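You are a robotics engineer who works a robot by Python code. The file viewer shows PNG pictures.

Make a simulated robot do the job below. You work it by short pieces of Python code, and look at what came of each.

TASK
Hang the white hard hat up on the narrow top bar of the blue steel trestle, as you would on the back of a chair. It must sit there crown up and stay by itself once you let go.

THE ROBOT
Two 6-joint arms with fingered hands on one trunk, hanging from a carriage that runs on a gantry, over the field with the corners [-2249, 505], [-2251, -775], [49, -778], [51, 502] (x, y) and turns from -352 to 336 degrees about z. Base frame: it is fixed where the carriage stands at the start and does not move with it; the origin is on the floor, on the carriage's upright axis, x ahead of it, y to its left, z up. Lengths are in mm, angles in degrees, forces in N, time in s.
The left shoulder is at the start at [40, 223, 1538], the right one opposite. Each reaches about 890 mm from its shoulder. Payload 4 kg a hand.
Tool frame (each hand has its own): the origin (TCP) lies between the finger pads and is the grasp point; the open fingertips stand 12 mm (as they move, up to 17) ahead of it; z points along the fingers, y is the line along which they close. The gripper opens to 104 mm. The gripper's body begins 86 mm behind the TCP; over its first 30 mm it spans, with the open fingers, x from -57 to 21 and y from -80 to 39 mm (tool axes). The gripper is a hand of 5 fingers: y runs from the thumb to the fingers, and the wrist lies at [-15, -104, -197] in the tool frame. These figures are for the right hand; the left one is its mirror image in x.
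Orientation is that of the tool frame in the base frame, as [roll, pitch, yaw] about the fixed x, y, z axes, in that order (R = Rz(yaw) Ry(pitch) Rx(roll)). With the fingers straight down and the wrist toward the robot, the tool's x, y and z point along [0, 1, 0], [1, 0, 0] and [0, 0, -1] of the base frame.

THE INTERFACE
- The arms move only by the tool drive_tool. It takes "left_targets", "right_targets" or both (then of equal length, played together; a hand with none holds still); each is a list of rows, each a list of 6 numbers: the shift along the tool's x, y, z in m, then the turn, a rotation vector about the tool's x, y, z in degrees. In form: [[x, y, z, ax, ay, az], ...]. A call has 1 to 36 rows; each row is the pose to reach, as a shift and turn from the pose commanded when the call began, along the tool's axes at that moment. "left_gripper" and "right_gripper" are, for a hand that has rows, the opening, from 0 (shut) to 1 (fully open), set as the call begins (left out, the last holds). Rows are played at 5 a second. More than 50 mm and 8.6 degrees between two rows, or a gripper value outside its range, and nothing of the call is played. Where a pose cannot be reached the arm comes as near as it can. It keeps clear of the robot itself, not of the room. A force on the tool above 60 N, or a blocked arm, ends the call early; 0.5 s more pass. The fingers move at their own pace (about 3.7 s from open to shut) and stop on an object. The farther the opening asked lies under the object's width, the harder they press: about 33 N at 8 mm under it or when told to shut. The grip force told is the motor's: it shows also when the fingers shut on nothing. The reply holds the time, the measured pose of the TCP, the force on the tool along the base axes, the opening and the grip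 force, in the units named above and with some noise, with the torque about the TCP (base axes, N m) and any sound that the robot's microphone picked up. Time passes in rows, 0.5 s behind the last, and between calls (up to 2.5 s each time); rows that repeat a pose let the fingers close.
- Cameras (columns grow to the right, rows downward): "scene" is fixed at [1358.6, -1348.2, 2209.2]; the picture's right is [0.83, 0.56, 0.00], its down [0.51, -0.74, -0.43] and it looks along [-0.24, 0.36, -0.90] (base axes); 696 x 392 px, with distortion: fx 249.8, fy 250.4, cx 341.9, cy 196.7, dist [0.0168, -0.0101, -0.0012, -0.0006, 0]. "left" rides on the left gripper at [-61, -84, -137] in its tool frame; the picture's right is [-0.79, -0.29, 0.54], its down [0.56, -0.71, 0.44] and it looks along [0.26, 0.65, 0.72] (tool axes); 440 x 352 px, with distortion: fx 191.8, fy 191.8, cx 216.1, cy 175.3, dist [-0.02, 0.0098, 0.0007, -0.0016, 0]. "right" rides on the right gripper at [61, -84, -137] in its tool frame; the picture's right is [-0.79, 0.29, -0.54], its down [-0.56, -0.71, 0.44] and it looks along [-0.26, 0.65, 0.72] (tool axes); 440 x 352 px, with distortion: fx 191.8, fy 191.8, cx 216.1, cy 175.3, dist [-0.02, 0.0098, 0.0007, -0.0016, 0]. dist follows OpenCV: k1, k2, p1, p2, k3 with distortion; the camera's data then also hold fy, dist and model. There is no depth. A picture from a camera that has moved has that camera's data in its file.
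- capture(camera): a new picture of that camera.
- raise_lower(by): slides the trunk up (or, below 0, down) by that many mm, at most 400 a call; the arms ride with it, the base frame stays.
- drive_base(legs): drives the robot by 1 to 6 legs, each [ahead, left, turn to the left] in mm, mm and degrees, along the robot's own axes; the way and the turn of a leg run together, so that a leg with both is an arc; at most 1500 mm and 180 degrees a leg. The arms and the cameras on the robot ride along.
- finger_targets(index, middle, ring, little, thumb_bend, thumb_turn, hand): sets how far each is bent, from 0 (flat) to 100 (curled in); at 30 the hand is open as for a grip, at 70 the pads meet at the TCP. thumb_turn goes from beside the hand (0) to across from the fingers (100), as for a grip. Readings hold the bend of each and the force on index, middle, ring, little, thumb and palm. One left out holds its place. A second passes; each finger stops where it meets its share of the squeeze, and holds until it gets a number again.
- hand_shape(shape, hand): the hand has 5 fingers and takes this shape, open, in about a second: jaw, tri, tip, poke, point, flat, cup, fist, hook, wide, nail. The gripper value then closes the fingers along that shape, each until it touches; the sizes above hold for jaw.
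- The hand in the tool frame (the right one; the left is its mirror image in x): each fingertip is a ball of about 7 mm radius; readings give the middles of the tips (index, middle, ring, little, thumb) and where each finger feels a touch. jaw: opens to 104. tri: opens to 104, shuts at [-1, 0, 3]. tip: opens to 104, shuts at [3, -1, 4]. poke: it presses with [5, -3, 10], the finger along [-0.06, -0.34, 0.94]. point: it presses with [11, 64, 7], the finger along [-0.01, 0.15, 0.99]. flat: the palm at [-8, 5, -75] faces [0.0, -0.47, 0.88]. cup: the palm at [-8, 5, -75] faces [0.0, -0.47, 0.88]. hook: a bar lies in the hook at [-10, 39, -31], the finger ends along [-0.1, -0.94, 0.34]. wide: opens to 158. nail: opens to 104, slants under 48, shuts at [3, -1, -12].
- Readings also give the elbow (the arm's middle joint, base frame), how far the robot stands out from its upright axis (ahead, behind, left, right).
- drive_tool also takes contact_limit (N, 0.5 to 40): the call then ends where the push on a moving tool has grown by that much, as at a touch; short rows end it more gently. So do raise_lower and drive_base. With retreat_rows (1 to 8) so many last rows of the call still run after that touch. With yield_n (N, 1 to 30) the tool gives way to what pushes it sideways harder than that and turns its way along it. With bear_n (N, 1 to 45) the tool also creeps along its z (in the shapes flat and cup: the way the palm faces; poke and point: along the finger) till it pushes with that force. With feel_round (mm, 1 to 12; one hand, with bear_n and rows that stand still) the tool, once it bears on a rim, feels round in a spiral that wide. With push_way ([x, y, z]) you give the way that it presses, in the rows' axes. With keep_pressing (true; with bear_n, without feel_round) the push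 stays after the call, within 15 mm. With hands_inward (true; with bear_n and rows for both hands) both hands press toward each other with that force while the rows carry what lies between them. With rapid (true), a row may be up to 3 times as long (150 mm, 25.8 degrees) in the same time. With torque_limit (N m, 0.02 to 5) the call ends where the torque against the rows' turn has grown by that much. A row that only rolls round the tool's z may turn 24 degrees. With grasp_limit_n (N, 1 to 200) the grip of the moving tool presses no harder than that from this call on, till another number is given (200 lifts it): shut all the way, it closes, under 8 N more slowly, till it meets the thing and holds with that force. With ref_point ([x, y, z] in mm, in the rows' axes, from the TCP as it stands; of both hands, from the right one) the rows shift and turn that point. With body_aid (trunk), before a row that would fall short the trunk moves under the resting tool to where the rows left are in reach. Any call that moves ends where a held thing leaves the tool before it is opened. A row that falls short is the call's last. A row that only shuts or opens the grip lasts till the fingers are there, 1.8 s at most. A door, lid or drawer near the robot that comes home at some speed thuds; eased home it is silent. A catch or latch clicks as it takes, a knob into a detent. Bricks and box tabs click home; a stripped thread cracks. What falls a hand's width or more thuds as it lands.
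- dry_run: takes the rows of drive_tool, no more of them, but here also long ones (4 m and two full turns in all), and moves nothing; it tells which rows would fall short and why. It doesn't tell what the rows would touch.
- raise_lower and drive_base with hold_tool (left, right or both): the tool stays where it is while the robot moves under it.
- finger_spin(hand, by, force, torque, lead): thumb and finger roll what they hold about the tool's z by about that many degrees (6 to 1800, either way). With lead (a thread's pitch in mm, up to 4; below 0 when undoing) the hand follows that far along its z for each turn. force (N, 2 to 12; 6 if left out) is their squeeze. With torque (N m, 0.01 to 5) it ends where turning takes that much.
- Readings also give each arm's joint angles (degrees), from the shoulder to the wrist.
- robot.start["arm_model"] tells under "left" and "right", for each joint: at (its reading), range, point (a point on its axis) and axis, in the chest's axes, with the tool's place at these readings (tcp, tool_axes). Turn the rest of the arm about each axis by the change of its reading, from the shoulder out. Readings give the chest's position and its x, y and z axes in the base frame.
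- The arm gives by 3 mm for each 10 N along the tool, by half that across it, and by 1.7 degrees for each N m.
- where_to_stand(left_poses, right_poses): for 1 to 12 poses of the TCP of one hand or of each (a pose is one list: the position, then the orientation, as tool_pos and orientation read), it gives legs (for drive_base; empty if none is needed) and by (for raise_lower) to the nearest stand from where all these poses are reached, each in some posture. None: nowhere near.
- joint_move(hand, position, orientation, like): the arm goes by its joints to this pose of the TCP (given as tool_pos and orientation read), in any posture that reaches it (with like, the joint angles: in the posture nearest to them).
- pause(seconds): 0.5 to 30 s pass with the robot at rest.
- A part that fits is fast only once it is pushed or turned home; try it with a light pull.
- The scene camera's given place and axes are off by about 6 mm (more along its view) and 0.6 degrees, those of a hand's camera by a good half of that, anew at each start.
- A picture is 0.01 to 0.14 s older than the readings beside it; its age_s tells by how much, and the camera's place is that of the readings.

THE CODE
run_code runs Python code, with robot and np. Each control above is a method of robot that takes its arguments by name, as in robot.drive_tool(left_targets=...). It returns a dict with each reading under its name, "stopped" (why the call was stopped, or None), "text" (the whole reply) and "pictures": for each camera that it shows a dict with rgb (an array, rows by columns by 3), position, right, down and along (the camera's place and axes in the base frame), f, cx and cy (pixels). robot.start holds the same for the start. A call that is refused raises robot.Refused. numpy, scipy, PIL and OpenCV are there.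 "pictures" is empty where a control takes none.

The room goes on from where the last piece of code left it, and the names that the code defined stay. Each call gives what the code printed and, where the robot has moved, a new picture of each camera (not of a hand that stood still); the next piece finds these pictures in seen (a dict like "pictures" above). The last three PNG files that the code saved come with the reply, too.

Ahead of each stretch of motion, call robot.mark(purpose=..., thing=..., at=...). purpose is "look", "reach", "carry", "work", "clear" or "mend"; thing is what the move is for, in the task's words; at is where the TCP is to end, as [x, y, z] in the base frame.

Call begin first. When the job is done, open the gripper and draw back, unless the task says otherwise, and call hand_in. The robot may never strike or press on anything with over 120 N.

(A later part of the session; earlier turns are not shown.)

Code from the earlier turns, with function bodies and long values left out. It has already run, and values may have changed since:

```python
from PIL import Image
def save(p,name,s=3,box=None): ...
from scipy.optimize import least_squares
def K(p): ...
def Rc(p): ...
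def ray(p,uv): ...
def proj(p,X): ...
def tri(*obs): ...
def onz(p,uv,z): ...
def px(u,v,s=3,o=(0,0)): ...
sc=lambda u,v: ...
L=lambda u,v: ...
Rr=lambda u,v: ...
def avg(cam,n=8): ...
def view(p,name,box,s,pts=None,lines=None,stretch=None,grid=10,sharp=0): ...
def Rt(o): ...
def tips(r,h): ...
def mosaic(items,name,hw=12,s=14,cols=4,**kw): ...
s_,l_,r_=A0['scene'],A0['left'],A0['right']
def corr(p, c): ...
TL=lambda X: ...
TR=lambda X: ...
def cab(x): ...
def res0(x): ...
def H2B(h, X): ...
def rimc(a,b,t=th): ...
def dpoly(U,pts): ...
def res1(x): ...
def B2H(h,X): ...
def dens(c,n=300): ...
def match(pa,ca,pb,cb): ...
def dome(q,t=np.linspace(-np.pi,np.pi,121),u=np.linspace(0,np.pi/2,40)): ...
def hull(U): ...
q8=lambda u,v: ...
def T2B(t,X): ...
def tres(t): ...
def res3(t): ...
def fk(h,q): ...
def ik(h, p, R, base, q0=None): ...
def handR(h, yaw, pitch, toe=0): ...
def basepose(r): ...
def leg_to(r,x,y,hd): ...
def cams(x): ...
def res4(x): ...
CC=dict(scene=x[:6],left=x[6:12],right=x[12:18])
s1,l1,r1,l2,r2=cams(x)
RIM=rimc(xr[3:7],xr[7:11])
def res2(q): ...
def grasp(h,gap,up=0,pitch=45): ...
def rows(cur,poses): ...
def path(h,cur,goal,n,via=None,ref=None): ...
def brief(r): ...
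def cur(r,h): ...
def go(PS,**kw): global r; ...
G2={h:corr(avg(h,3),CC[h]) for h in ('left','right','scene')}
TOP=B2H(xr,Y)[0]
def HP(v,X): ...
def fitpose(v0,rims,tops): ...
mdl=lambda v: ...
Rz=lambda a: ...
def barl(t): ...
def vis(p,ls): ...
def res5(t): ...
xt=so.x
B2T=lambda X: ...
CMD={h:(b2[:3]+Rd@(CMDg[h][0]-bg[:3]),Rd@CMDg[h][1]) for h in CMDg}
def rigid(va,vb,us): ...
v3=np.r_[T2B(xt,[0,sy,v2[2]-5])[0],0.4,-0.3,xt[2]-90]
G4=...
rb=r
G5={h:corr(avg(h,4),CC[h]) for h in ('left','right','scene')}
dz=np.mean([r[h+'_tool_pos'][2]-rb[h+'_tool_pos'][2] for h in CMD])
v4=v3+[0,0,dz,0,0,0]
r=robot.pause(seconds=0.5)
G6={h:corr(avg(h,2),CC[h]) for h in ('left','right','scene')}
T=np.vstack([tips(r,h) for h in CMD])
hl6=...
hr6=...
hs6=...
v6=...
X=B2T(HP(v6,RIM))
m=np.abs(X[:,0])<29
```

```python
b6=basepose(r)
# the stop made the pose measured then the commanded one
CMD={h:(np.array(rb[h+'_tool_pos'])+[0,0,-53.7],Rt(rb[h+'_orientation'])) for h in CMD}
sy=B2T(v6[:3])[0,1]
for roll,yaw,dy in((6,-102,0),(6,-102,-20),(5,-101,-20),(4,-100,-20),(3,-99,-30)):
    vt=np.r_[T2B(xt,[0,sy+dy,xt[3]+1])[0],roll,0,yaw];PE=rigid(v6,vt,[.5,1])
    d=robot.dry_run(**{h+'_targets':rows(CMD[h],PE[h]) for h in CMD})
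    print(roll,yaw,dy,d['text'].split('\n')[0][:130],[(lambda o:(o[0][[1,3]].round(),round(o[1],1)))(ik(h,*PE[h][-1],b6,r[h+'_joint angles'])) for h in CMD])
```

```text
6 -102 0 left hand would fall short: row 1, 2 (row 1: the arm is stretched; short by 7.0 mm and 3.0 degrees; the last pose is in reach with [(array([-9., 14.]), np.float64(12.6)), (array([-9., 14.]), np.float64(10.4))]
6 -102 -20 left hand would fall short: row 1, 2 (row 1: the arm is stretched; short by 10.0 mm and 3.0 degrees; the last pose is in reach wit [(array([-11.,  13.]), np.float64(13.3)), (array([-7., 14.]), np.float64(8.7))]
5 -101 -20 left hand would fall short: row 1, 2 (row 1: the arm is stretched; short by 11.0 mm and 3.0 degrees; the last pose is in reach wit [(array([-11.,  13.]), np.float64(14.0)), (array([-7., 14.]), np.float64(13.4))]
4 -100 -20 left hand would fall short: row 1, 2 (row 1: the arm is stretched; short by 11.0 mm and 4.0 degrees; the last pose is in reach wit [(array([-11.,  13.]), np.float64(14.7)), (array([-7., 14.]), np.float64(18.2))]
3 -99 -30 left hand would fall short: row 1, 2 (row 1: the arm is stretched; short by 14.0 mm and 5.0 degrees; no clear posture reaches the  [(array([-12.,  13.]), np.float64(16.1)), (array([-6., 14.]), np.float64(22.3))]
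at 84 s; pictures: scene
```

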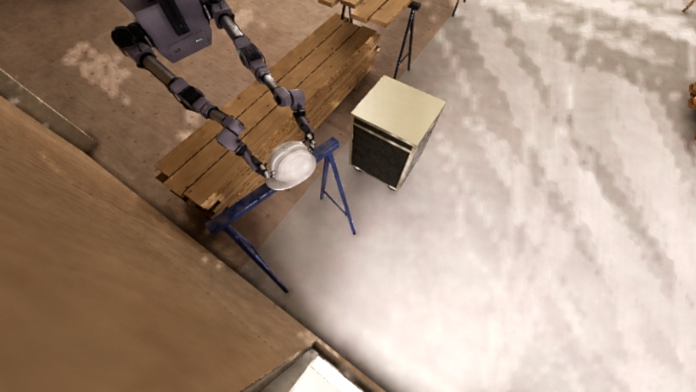

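```python
v7=np.r_[T2B(xt,[-44,sy,v6[2]+2])[0],3.5,0,-104.5];PE=rigid(v6,v7,[.08,.25,.45,.65,.83,.95,1])
d=robot.dry_run(**{h+'_targets':rows(CMD[h],PE[h]+rigid(v6,v7-[0,0,22,0,0,0],[1])[h]) for h in CMD});print(d['text'])
if 'every row is in reach' in d['text']:
    fw=Rz(xt[2])@[45,0,0]
    robot.mark(purpose='mend',thing='white hard hat',at=[float(a) for a in PE['right'][-1][0]+fw])
    go(PE);brief(r)
    if r['stopped'] is None and abs(r['left_force'][1])>12:
        b7=basepose(r);r=robot.drive_base(legs=[leg_to(r,b7[0]+fw[0],b7[1]+fw[1],b7[3])]);brief(r)
        b8=basepose(r);Rd=Rz(b8[3]-b7[3]);CMD={h:(b8[:3]+Rd@(CMD[h][0]-b7[:3]),Rd@CMD[h][1]) for h in CMD}
        v7=np.r_[b8[:3]+Rd@(v7[:3]-b7[:3]),v7[3:5],v7[5]+b8[3]-b7[3]]
    G7={h:corr(avg(h,2),CC[h]) for h in ('left','right','scene')};print(v7,B2T(v7[:3]))
    def show(G,v):
        view(G['left'],'l.png',(40,50,380,352),3,grid=10,lines=mdl(v)[:1]+vis(G['left'],barl(xt)),pts=HP(v,TOP),sharp=1);view(G['right'],'r.png',(60,50,400,352),3,grid=10,lines=mdl(v)[:1]+vis(G['right'],barl(xt)),pts=HP(v,TOP),sharp=1)
        view(G['scene'],'s.png',(240,115,345,205),10,lines=mdl(v)[:2]+barl(xt)[:4])
    show(G7,v7)
```

```text
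every row is in reach
left fingertips at the last pose, as now bent (base frame): [[743.0, -801.0, 1170.0], [739.0, -792.0, 1143.0], [720.0, -782.0, 1136.0], [678.0, -784.0, 1175.0], [772.0, -773.0, 1205.0]]
right fingertips at the last pose, as now bent (base frame): [[696.0, -968.0, 1176.0], [690.0, -971.0, 1148.0], [670.0, -973.0, 1139.0], [630.0, -952.0, 1183.0], [709.0, -1010.0, 1206.0]]
stopped None clock 87.9 base [ -67.4  -717.7  1512.7   -12.19]
left [713.0, -799.7, 1216.4] [-125.0, 31.6, 163.9] F [7.2, 23.6, -2.4] T [1.07, -0.24, 0.42] 
  bend [44.0, 26.0, 27.0, 73.0, 84.0, 25.0] ff [7.4, 8.0, 7.4, 0.0, 0.0, 0.0] q [61.7, -8.3, 0.0, 37.4, 13.9, -68.0, 85.6]
right [674.4, -959.0, 1219.4] [-124.2, -32.5, -14.8] F [-5.9, -23.4, -1.5] T [-1.0, 0.22, -0.39] 
  bend [48.0, 30.0, 30.0, 75.0, 85.0, 25.0] ff [10.1, 7.3, 6.5, 0.0, 0.0, 0.1] q [55.8, -10.5, 0.0, 47.9, 8.3, -69.8, 93.4]
stopped None clock 89.1 base [ -24.6  -727.5  1512.7   -12.18]
left [758.5, -812.8, 1217.6] [-125.1, 31.9, 163.5] F [6.3, 22.9, -2.3] T [1.05, -0.21, 0.42] 
  bend [44.0, 26.0, 27.0, 73.0, 84.0, 25.0] ff [7.4, 8.1, 7.4, 0.0, 0.0, 0.0] q [61.6, -8.3, 0.0, 37.5, 14.0, -67.9, 85.2]
right [717.5, -969.6, 1219.2] [-124.0, -32.5, -14.7] F [-7.1, -23.1, -1.7] T [-0.96, 0.23, -0.41] 
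  bend [48.0, 30.0, 30.0, 75.0, 85.0, 25.0] ff [10.6, 7.1, 5.9, 0.1, 0.1, 0.0] q [55.8, -10.5, 0.0, 47.9, 8.3, -69.8, 93.4]
[ 734.87 -901.24 1115.82    3.5     0.   -104.49] [[-0.12 85.12 20.24]]
at 90 s; pictures: scene, right, left, l.png, r.png, s.png
```

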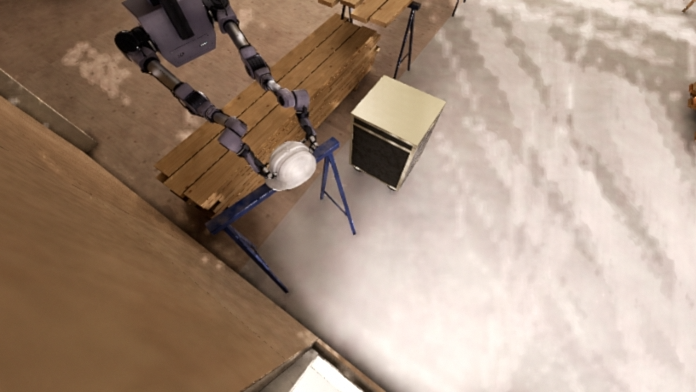

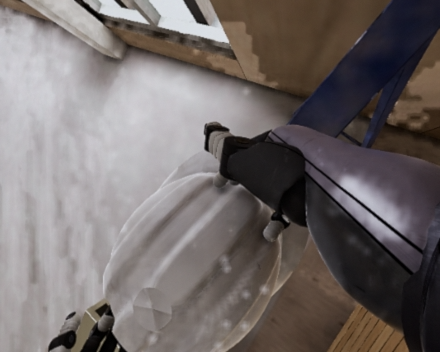

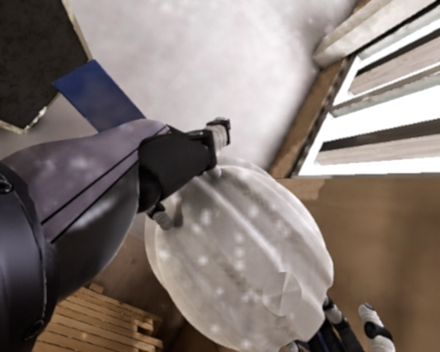

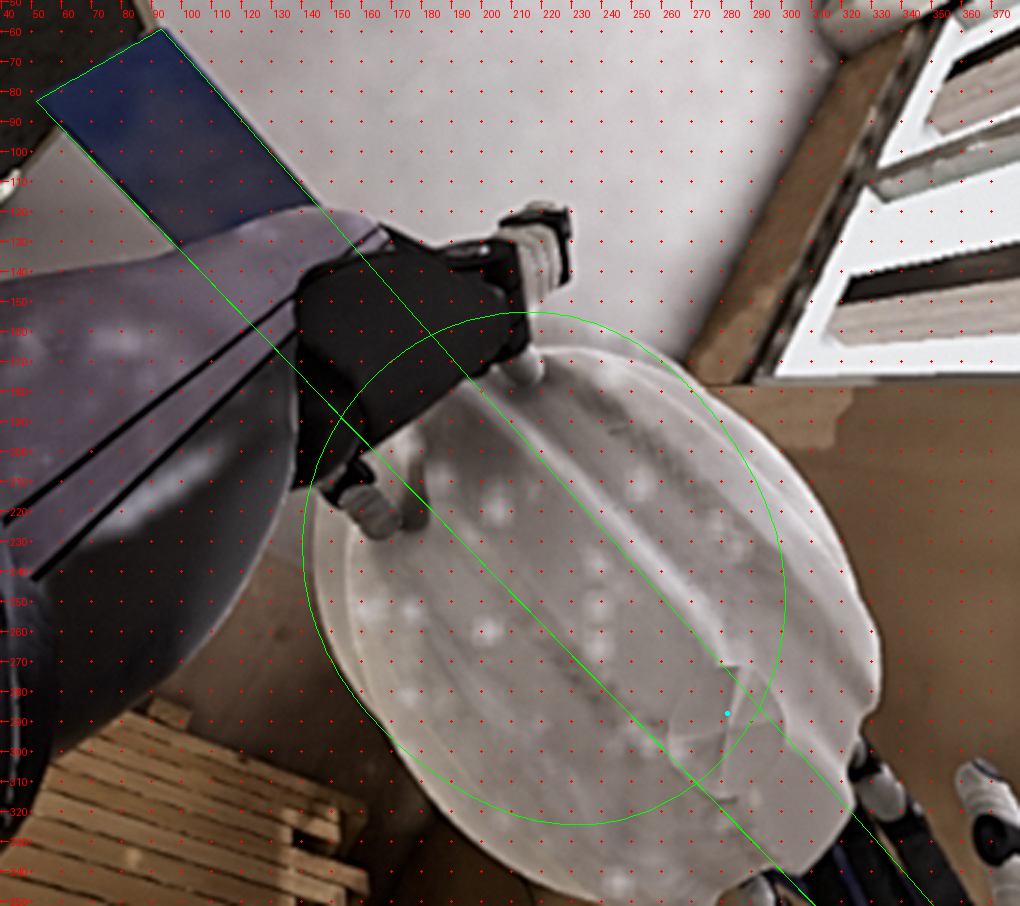

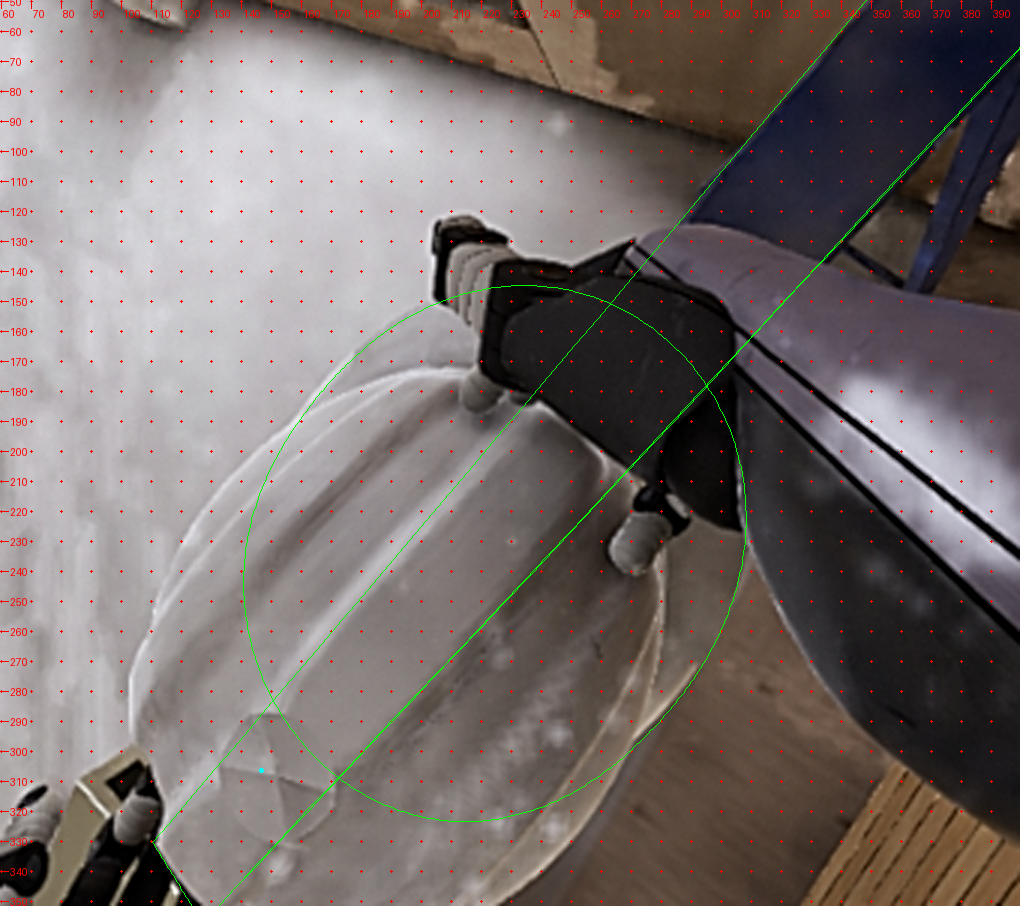

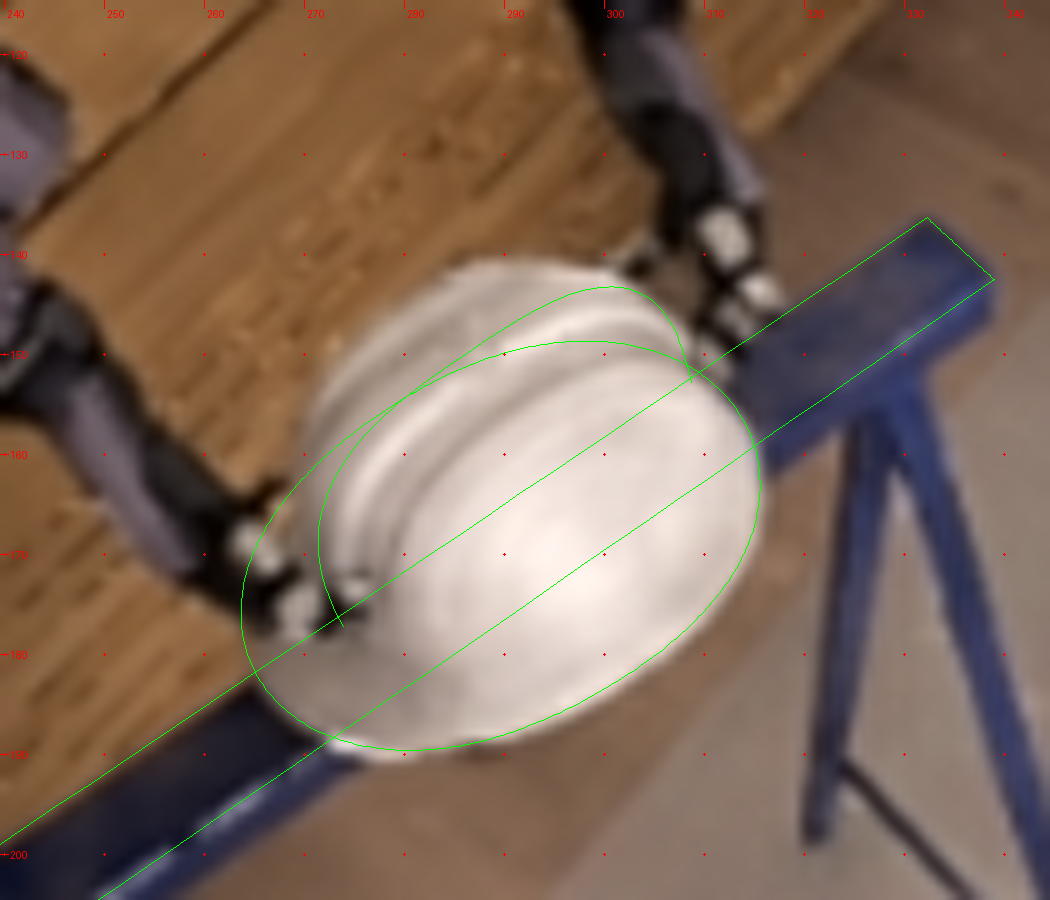

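```python
print(B2T(tri((G7['left'],(282,294.5)),(G7['right'],(151,309.5)))[0]))
robot.mark(purpose='carry',thing='white hard hat',at=[717.,-969.,1200.])
v8=v7.copy()
for st in (10,4,3,3,3,3):
    vn=v8-[0,0,st,0,0,0];go(rigid(v8,vn,[.4,.8,1] if st>5 else [1]));v8=vn
    fz=[r[h+'_force'][2] for h in CMD];print(round(v8[2]-xt[3],1),fz,[r[h+'_ft_torque'] for h in CMD],[r[h+'_tool_pos'][2] for h in CMD])
    if r['stopped'] or sum(fz)>-0.5: break
print(r['text'])
G8={h:corr(avg(h,2),CC[h]) for h in ('left','right','scene')};show(G8,v8)
```

```text
[[-14.82  98.1  153.92]]
10.2 [-0.5, -0.1] [[1.21, -0.24, 0.44], [-0.94, 0.24, -0.45]] [1210.3, 1211.1]
6.2 [2.3, 0.8] [[1.26, -0.25, 0.38], [-0.98, 0.37, -0.36]] [1206.2, 1208.0]
clock: 91.9
left_tool_pos: [758.4, -810.7, 1206.2]
left_orientation: [-125.6, 32.0, 163.3]
left_force: [6.2, 23.6, 2.3]
left_ft_torque: [1.26, -0.25, 0.38]
left_finger_gap: 0.0
left_finger_force: 30.1
left_shape: cup
left_bend: [44.0, 27.0, 28.0, 73.0, 85.0, 25.0]
left_finger forces: [7.7, 7.8, 10.5, 0.1, 0.1, 0.0]
left_fingertips: [[-9.2, 41.3, 1.6], [9.8, 62.9, 5.3], [30.4, 61.0, 0.2], [45.5, 6.6, -19.9], [-45.5, 46.0, -38.5]]
left_touch: [[-6.1, 42.5, 6.9], [11.6, 59.8, 8.6], [31.3, 59.4, 2.4], -, -]
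left_joint angles: [61.9, -8.2, 0.0, 34.9, 14.0, -65.5, 84.4]
left_elbow: [360.9, -634.7, 1379.1]
right_tool_pos: [716.7, -969.4, 1208.0]
right_orientation: [-124.2, -32.5, -14.6]
right_force: [-5.8, -21.6, 0.8]
right_ft_torque: [-0.98, 0.37, -0.36]
right_finger_gap: 0.0
right_finger_force: 29.0
right_shape: cup
right_bend: [47.0, 30.0, 31.0, 75.0, 85.0, 25.0]
right_finger forces: [8.6, 6.7, 7.0, 0.0, 0.0, 0.1]
right_fingertips: [[9.1, 38.2, 0.7], [-9.6, 58.3, 7.8], [-31.1, 58.0, 1.4], [-44.0, 1.9, -22.2], [45.1, 46.7, -37.6]]
right_touch: [[5.2, 41.0, 9.5], [-11.5, 55.2, 11.3], [-31.3, 54.6, 4.3], -, -]
right_joint angles: [55.7, -10.4, 0.0, 45.8, 8.6, -67.8, 92.9]
right_elbow: [269.3, -957.0, 1346.2]
left joints allow a turn about the tool's z of: [70.0, 0.0]
right joints allow a turn about the tool's z of: [20.0, -90.0]
trunk travel left (down, up): [-686.0, 114.0]
robot x, y, heading: [-25.1, -730.1, -12.5]
stands out: [847.0, 94.0, 286.0, 287.0]
chest position: [-24.5, -729.7, 1513.3]
chest axes: [[0.9775, -0.2109, 0.0003], [0.2109, 0.9775, 0.0002], [-0.0004, -0.0001, 1.0]]
at 93 s; pictures: scene, right, left, l.png, r.png, s.png
```

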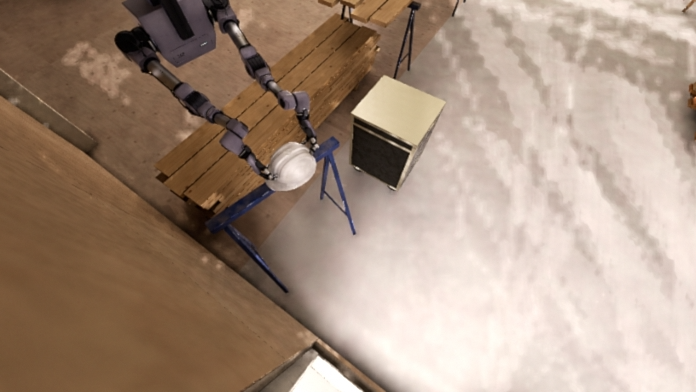

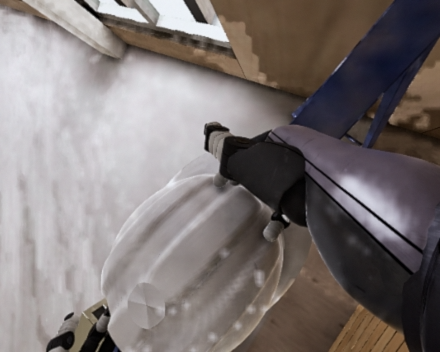

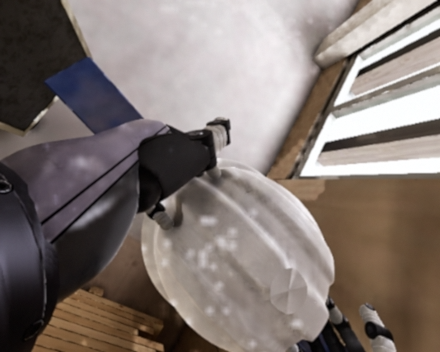

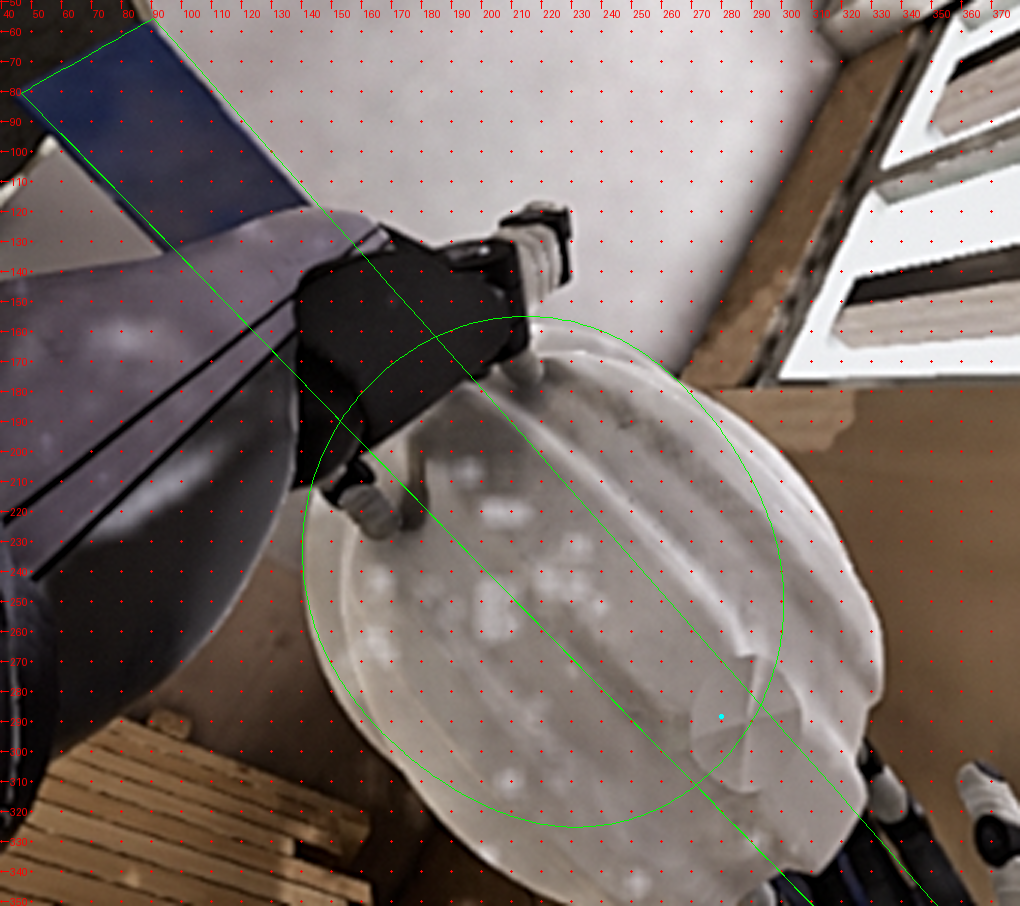

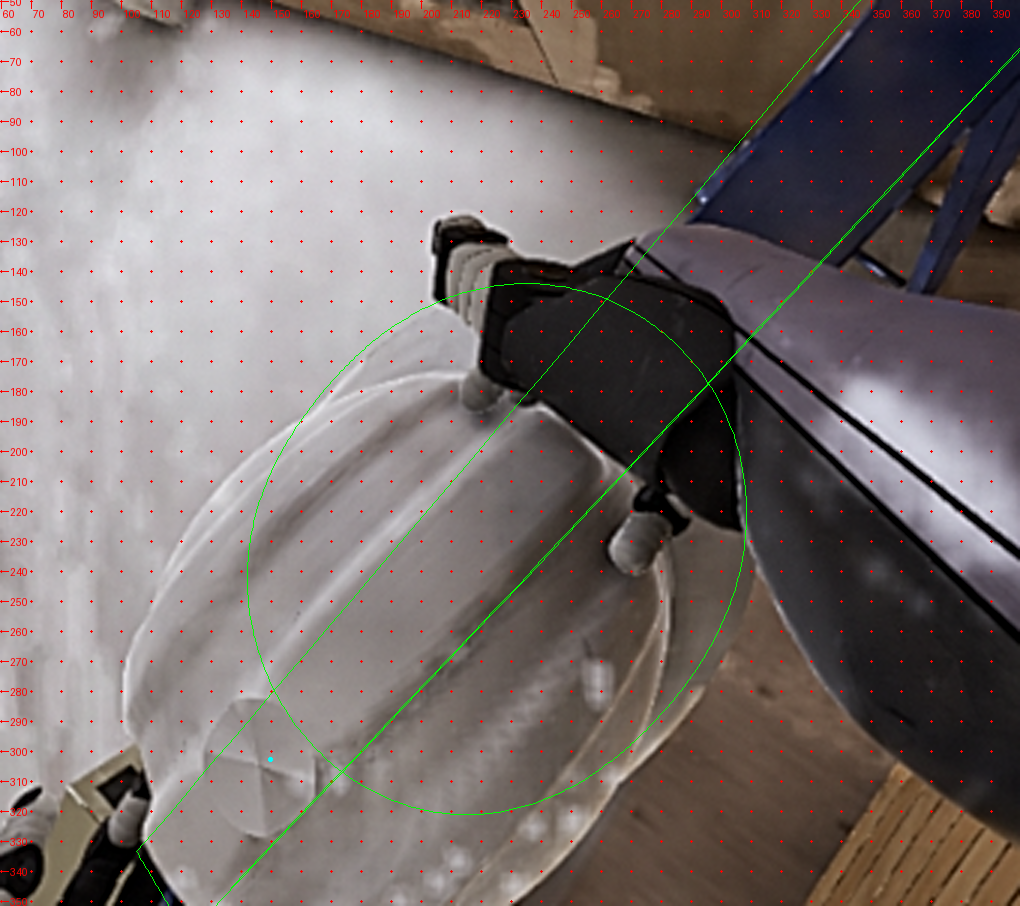

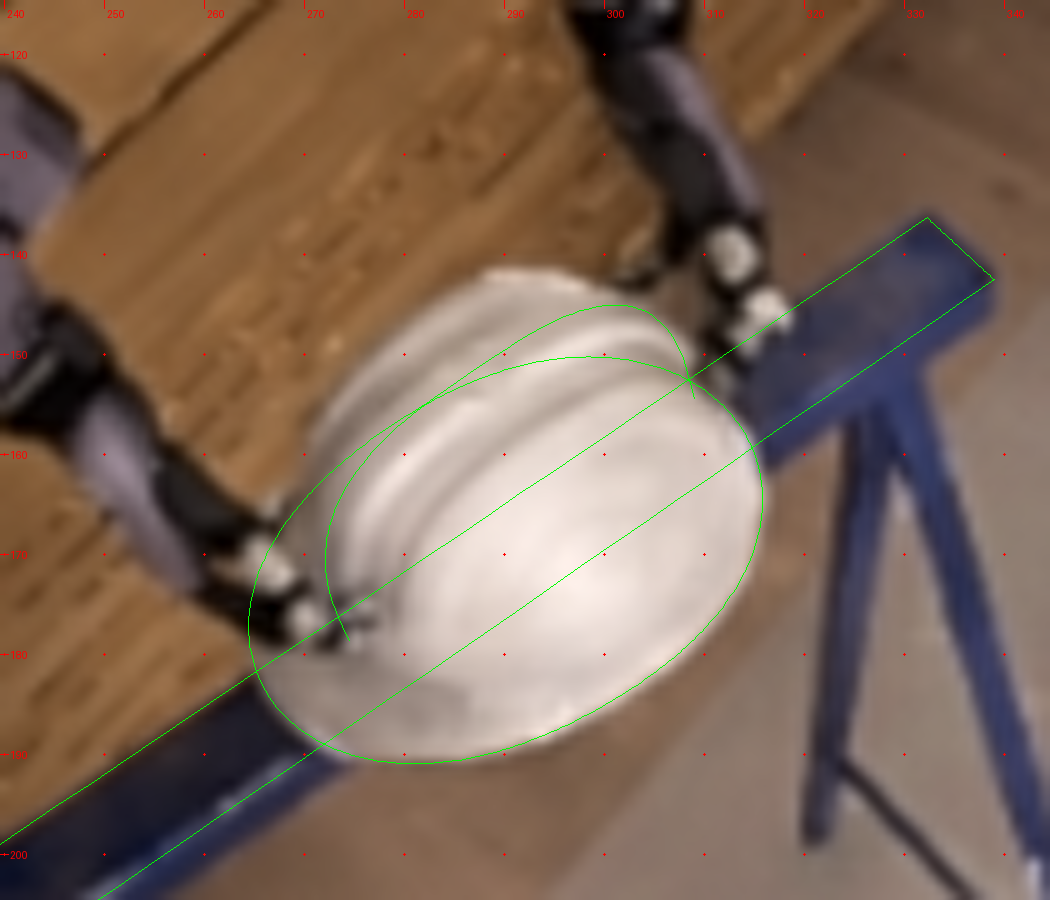

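```python
G8={h:corr(avg(h,6),CC[h]) for h in ('left','right','scene')}
view(G8['left'],'l.png',(40,45,380,352),4,grid=10,sharp=1);view(G8['right'],'r.png',(90,0,440,352),4,grid=10,sharp=1)
view(G8['scene'],'s.png',(250,125,345,200),13,grid=5,sharp=1)
print(B2T(tri((G8['left'],(288.5,290)),(G8['right'],(146.3,305)))[0]))
for h in CMD: print(B2T(G8[h]['position']))
```

```text
[[ -8.89  98.55 144.37]]
[[-28.35 239.64 271.51]]
[[-24.99 -50.64 268.4 ]]
at 98 s; pictures: l.png, r.png, s.png
```

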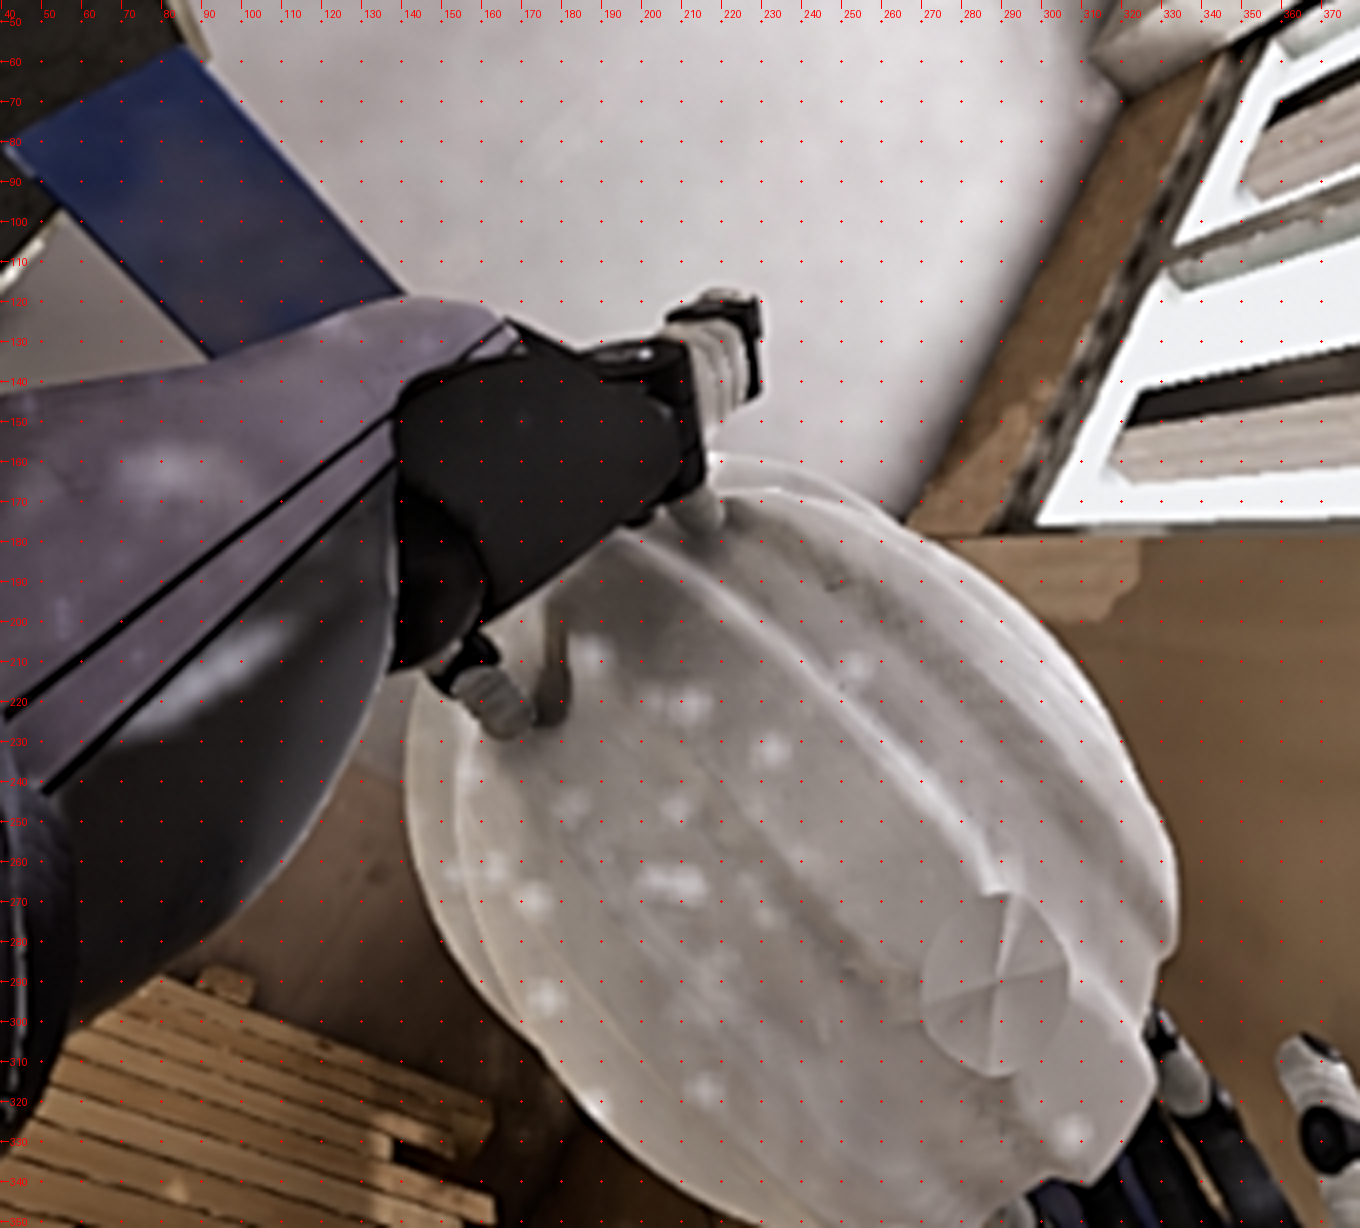

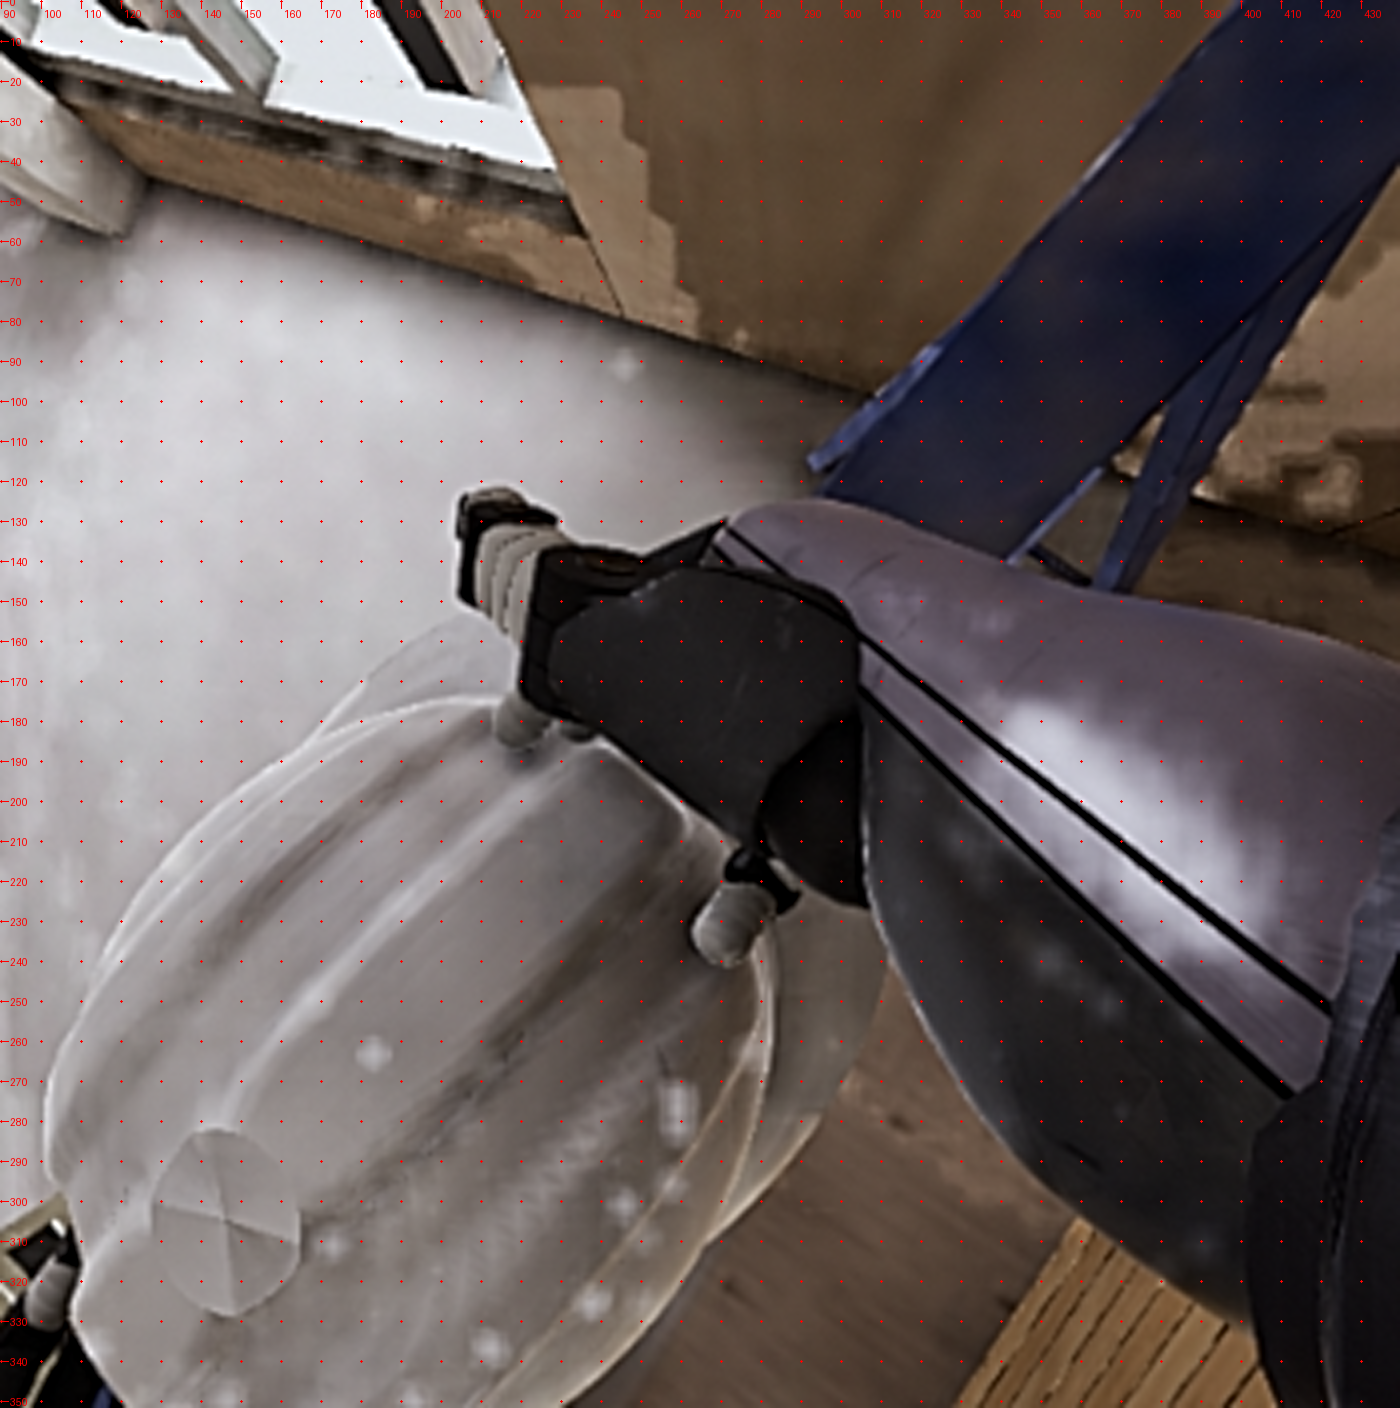

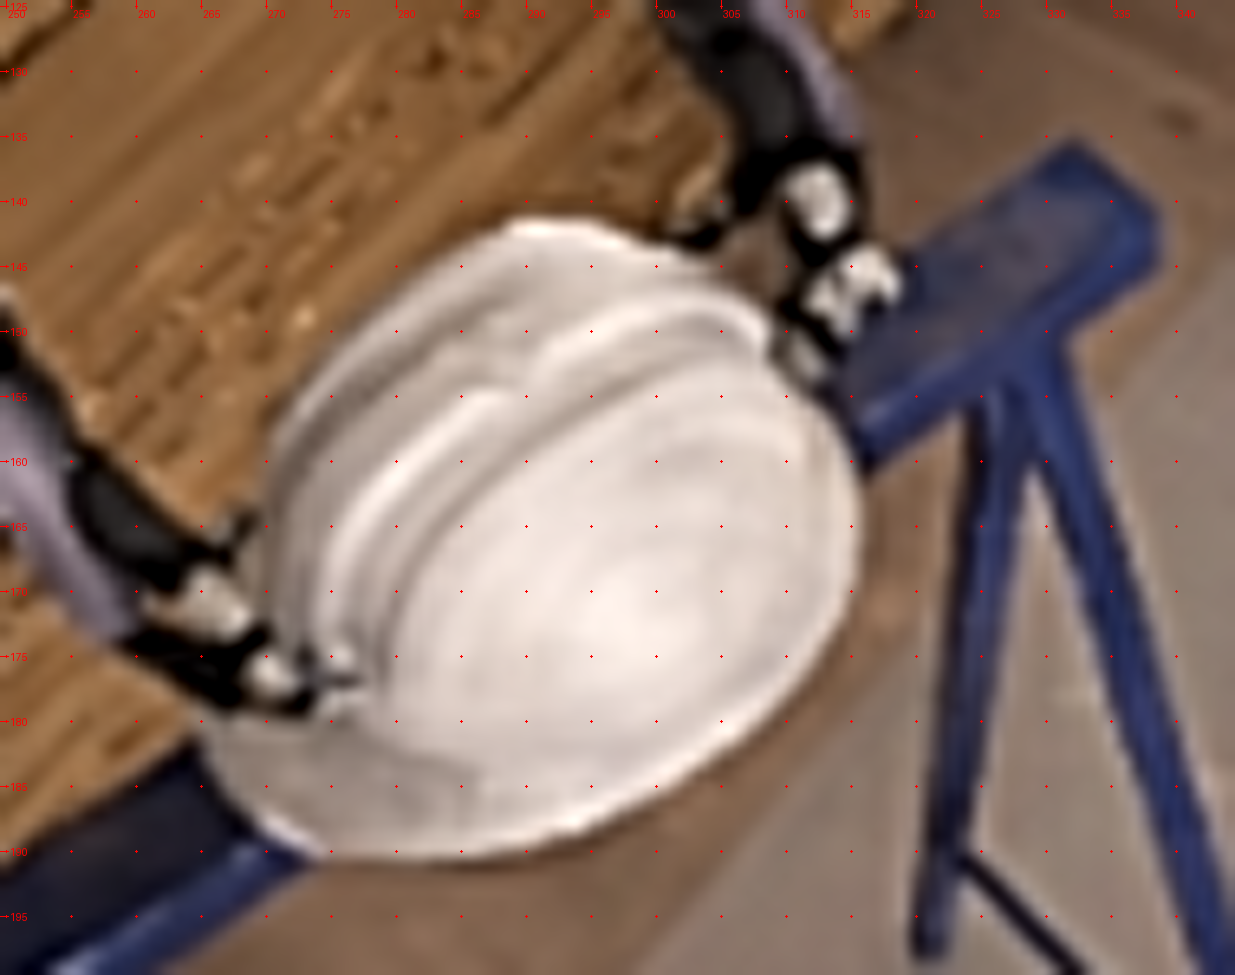

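```python
hl8=[(143.5,214),(141,230),(141.3,247),(144.5,263),(151,280),(160,293),(170,304),(218,157.5),(230,159),(243,163),(255,170)]
hr8=[(168,183.5),(178,171.5),(188,162.5),(198,155.7),(206,152.5),(311.3,240),(308,254),(301,268),(293,282),(282,295),(268,309)]
hs8=[(265,181),(267,186),(272,189.5),(280,191),(288,190.3),(295,188),(303,183.7),(310,177.5),(315,170),(316,163),(314.3,157)]
v9=fitpose(v8,[(G8['left'],hl8),(G8['right'],hr8),(G8['scene'],hs8)],[(G8['left'],(289.5,290)),(G8['right'],(145.3,304.3))])
print(B2T(v9[:3]),B2T(HP(v9,TOP)))
for z in (1095.6,1100,1105):
    print(z,B2T([onz(G8['left'],u,z) for u in[(41.5,80.5),(85.5,55.5),(93,134),(140.5,118)]]+[onz(G8['right'],u,z) for u in[(344,139),(293,123),(378,102),(350,54),(397,0)]])[:,:2].tolist())
# trestle shift in the scene picture
def blue(p): a=p['rgb'].astype(np.float32);return (a[...,2]-a[...,0])/(a.sum(2)+30)
for nm,g in(('G2',G2),('G4',G4),('G7',G7),('G8',G8)):
  o=[]
  for bx in((322,130,345,160),(198,212,225,240),(345,220,362,240),(313,188,330,204),(278,282,295,298)):
    a=blue(s_)[bx[1]:bx[3],bx[0]:bx[2]];full=blue(g['scene'])
    def f(d):
        from scipy.ndimage import shift
        return (shift(full[bx[1]-4:bx[3]+4,bx[0]-4:bx[2]+4].astype(float),(-d[1],-d[0]),order=3,mode='nearest')[4:-4,4:-4]*d[2]+d[3]-a).ravel()
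    o.append(least_squares(f,[0.01,0.01,1,0],diff_step=None).x[:2])
  print(nm,o)
```

```text
pose [ 730.98 -903.06 1107.41    1.09    0.01 -105.58] sd [0.23 0.43 0.35 0.15 0.25 0.55] rms 0.9630932630057826
[[-3.41 82.36 11.83]] [[ -8.04  98.33 144.76]]
1095.6 [[-33.22444261902139, 399.15500310024635], [24.16678407317542, 399.3702893871277], [-34.07342862629994, 321.8994706139725], [23.339878611175777, 304.27214358858873], [-39.07419412482025, -125.59955750087688], [20.49461633606929, -106.81840144092132], [-38.18646487751238, -178.13755706957247], [22.42136965739996, -207.3062724000811], [21.869341723849193, -273.7092929032919]]
1100 [[-33.145445056874784, 396.5697274866255], [23.315641820786308, 396.7815246278919], [-33.98067154492243, 320.5662756893398], [22.502138018541835, 303.22463481557105], [-38.84333263403278, -124.37062865638458], [19.748839854196447, -105.89739195954364], [-37.97015781689823, -176.0472612615736], [21.64400381789182, -204.7377519173727], [21.101026450194276, -270.0520867338791]]
1105 [[-33.05567509988998, 393.6319142893291], [22.348434715798607, 393.8397464923966], [-33.87526577062994, 319.0512814568028], [21.550160072366946, 302.0342839371419], [-38.58099003086525, -122.97411860582514], [18.90136657934092, -104.85079027616], [-37.724354338927625, -173.67192511612026], [20.760633545723355, -201.8189786415676], [20.227940911949975, -265.89617063227365]]
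G2 [array([ 0.02, -0.04]), array([0., 0.]), array([ 0.01, -0.01]), array([0.  , 0.07]), array([0.08, 0.11])]
G4 [array([0.19, 0.04]), array([0.13, 0.13]), array([-0.04, -0.12]), array([-0.05, -0.28]), array([-0.16, -0.29])]
G7 [array([0.21, 0.03]), array([0.11, 0.11]), array([-0.06, -0.2 ]), array([-0.05, -0.27]), array([-0.09, -0.21])]
G8 [array([-0.15, -1.07]), array([-0.08, -1.7 ]), array([-0.17, -0.42]), array([-0.15, -0.79]), array([-0.31, -0.86])]
at 98 s; pictures: none, as the robot has not moved
```

```python
from scipy.ndimage import shift as nshift
def gray(p): return p['rgb'].astype(float).mean(2)/255
def sh(pa,pb,bx,fn):
    a=fn(pa)[bx[1]:bx[3],bx[0]:bx[2]];full=fn(pb)[bx[1]-5:bx[3]+5,bx[0]-5:bx[2]+5].astype(float)
    return least_squares(lambda d:(nshift(full,(-d[1],-d[0]),order=3,mode='nearest')[5:-5,5:-5]*d[2]+d[3]-a).ravel(),[0.01,0.01,1,0]).x[:2]
G9={h:corr(avg(h,1),CC[h]) for h in ('left','right','scene')}
BX=((322,130,345,160),(198,212,225,240),(345,220,362,240),(313,188,330,204),(278,282,295,298))
def tshift(g): return [sh(s_,g,b,blue) for b in BX],[sh(s_,g,b,gray) for b in((345,140,410,195),(155,150,195,200),(290,335,340,380))]
for nm,g in(('G4',G4),('G6',G6),('G7',G7),('G8',G8),('G9',G9)): print(nm,*tshift(g['scene']))
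ims=[]
for g in (s1,G7['scene'],G9['scene']):
    top,bot,lg=tres(xt);view(g,'/tmp/a.jpg',(265,128,365,300),5,grid=0,lines=barl(xt)[:4]+list(lg.values()));ims.append(np.array(Image.open('/tmp/a.jpg')))
Image.fromarray(np.hstack(ims)).save('s.png')
for h in CMD: view(G9[h],h[0]+'.png',(0,0,440,352),3,grid=20,lines=mdl(v9)[:1]+vis(G9[h],barl(xt)),pts=HP(v9,TOP))
```

```text
G4 [array([0.19, 0.04]), array([0.13, 0.13]), array([-0.04, -0.12]), array([-0.05, -0.28]), array([-0.16, -0.29])] [array([-0.02, -0.01]), array([-0.11,  0.02]), array([0.01, 0.15])]
G6 [array([0.2 , 0.04]), array([0.15, 0.11]), array([-0.06, -0.18]), array([-0.03, -0.3 ]), array([ 0.06, -0.12])] [array([-0.02, -0.01]), array([-0.11,  0.02]), array([0.01, 0.15])]
G7 [array([0.21, 0.03]), array([0.11, 0.11]), array([-0.06, -0.2 ]), array([-0.05, -0.27]), array([-0.09, -0.21])] [array([-0.02, -0.01]), array([-0.03,  0.02]), array([0.01, 0.15])]
G8 [array([-0.15, -1.07]), array([-0.09, -1.7 ]), array([-0.17, -0.42]), array([-0.15, -0.79]), array([-0.31, -0.86])] [array([-0.02, -0.01]), array([-0.11,  0.02]), array([0.01, 0.15])]
G9 [array([-0.24, -1.56]), array([-0.11, -2.6 ]), array([-0.21, -0.67]), array([-0.27, -1.17]), array([-0.73, -1.76])] [array([-0.02, -0.01]), array([-0.11,  0.02]), array([0.01, 0.15])]
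at 101 s; pictures: s.png, l.png, r.png
```

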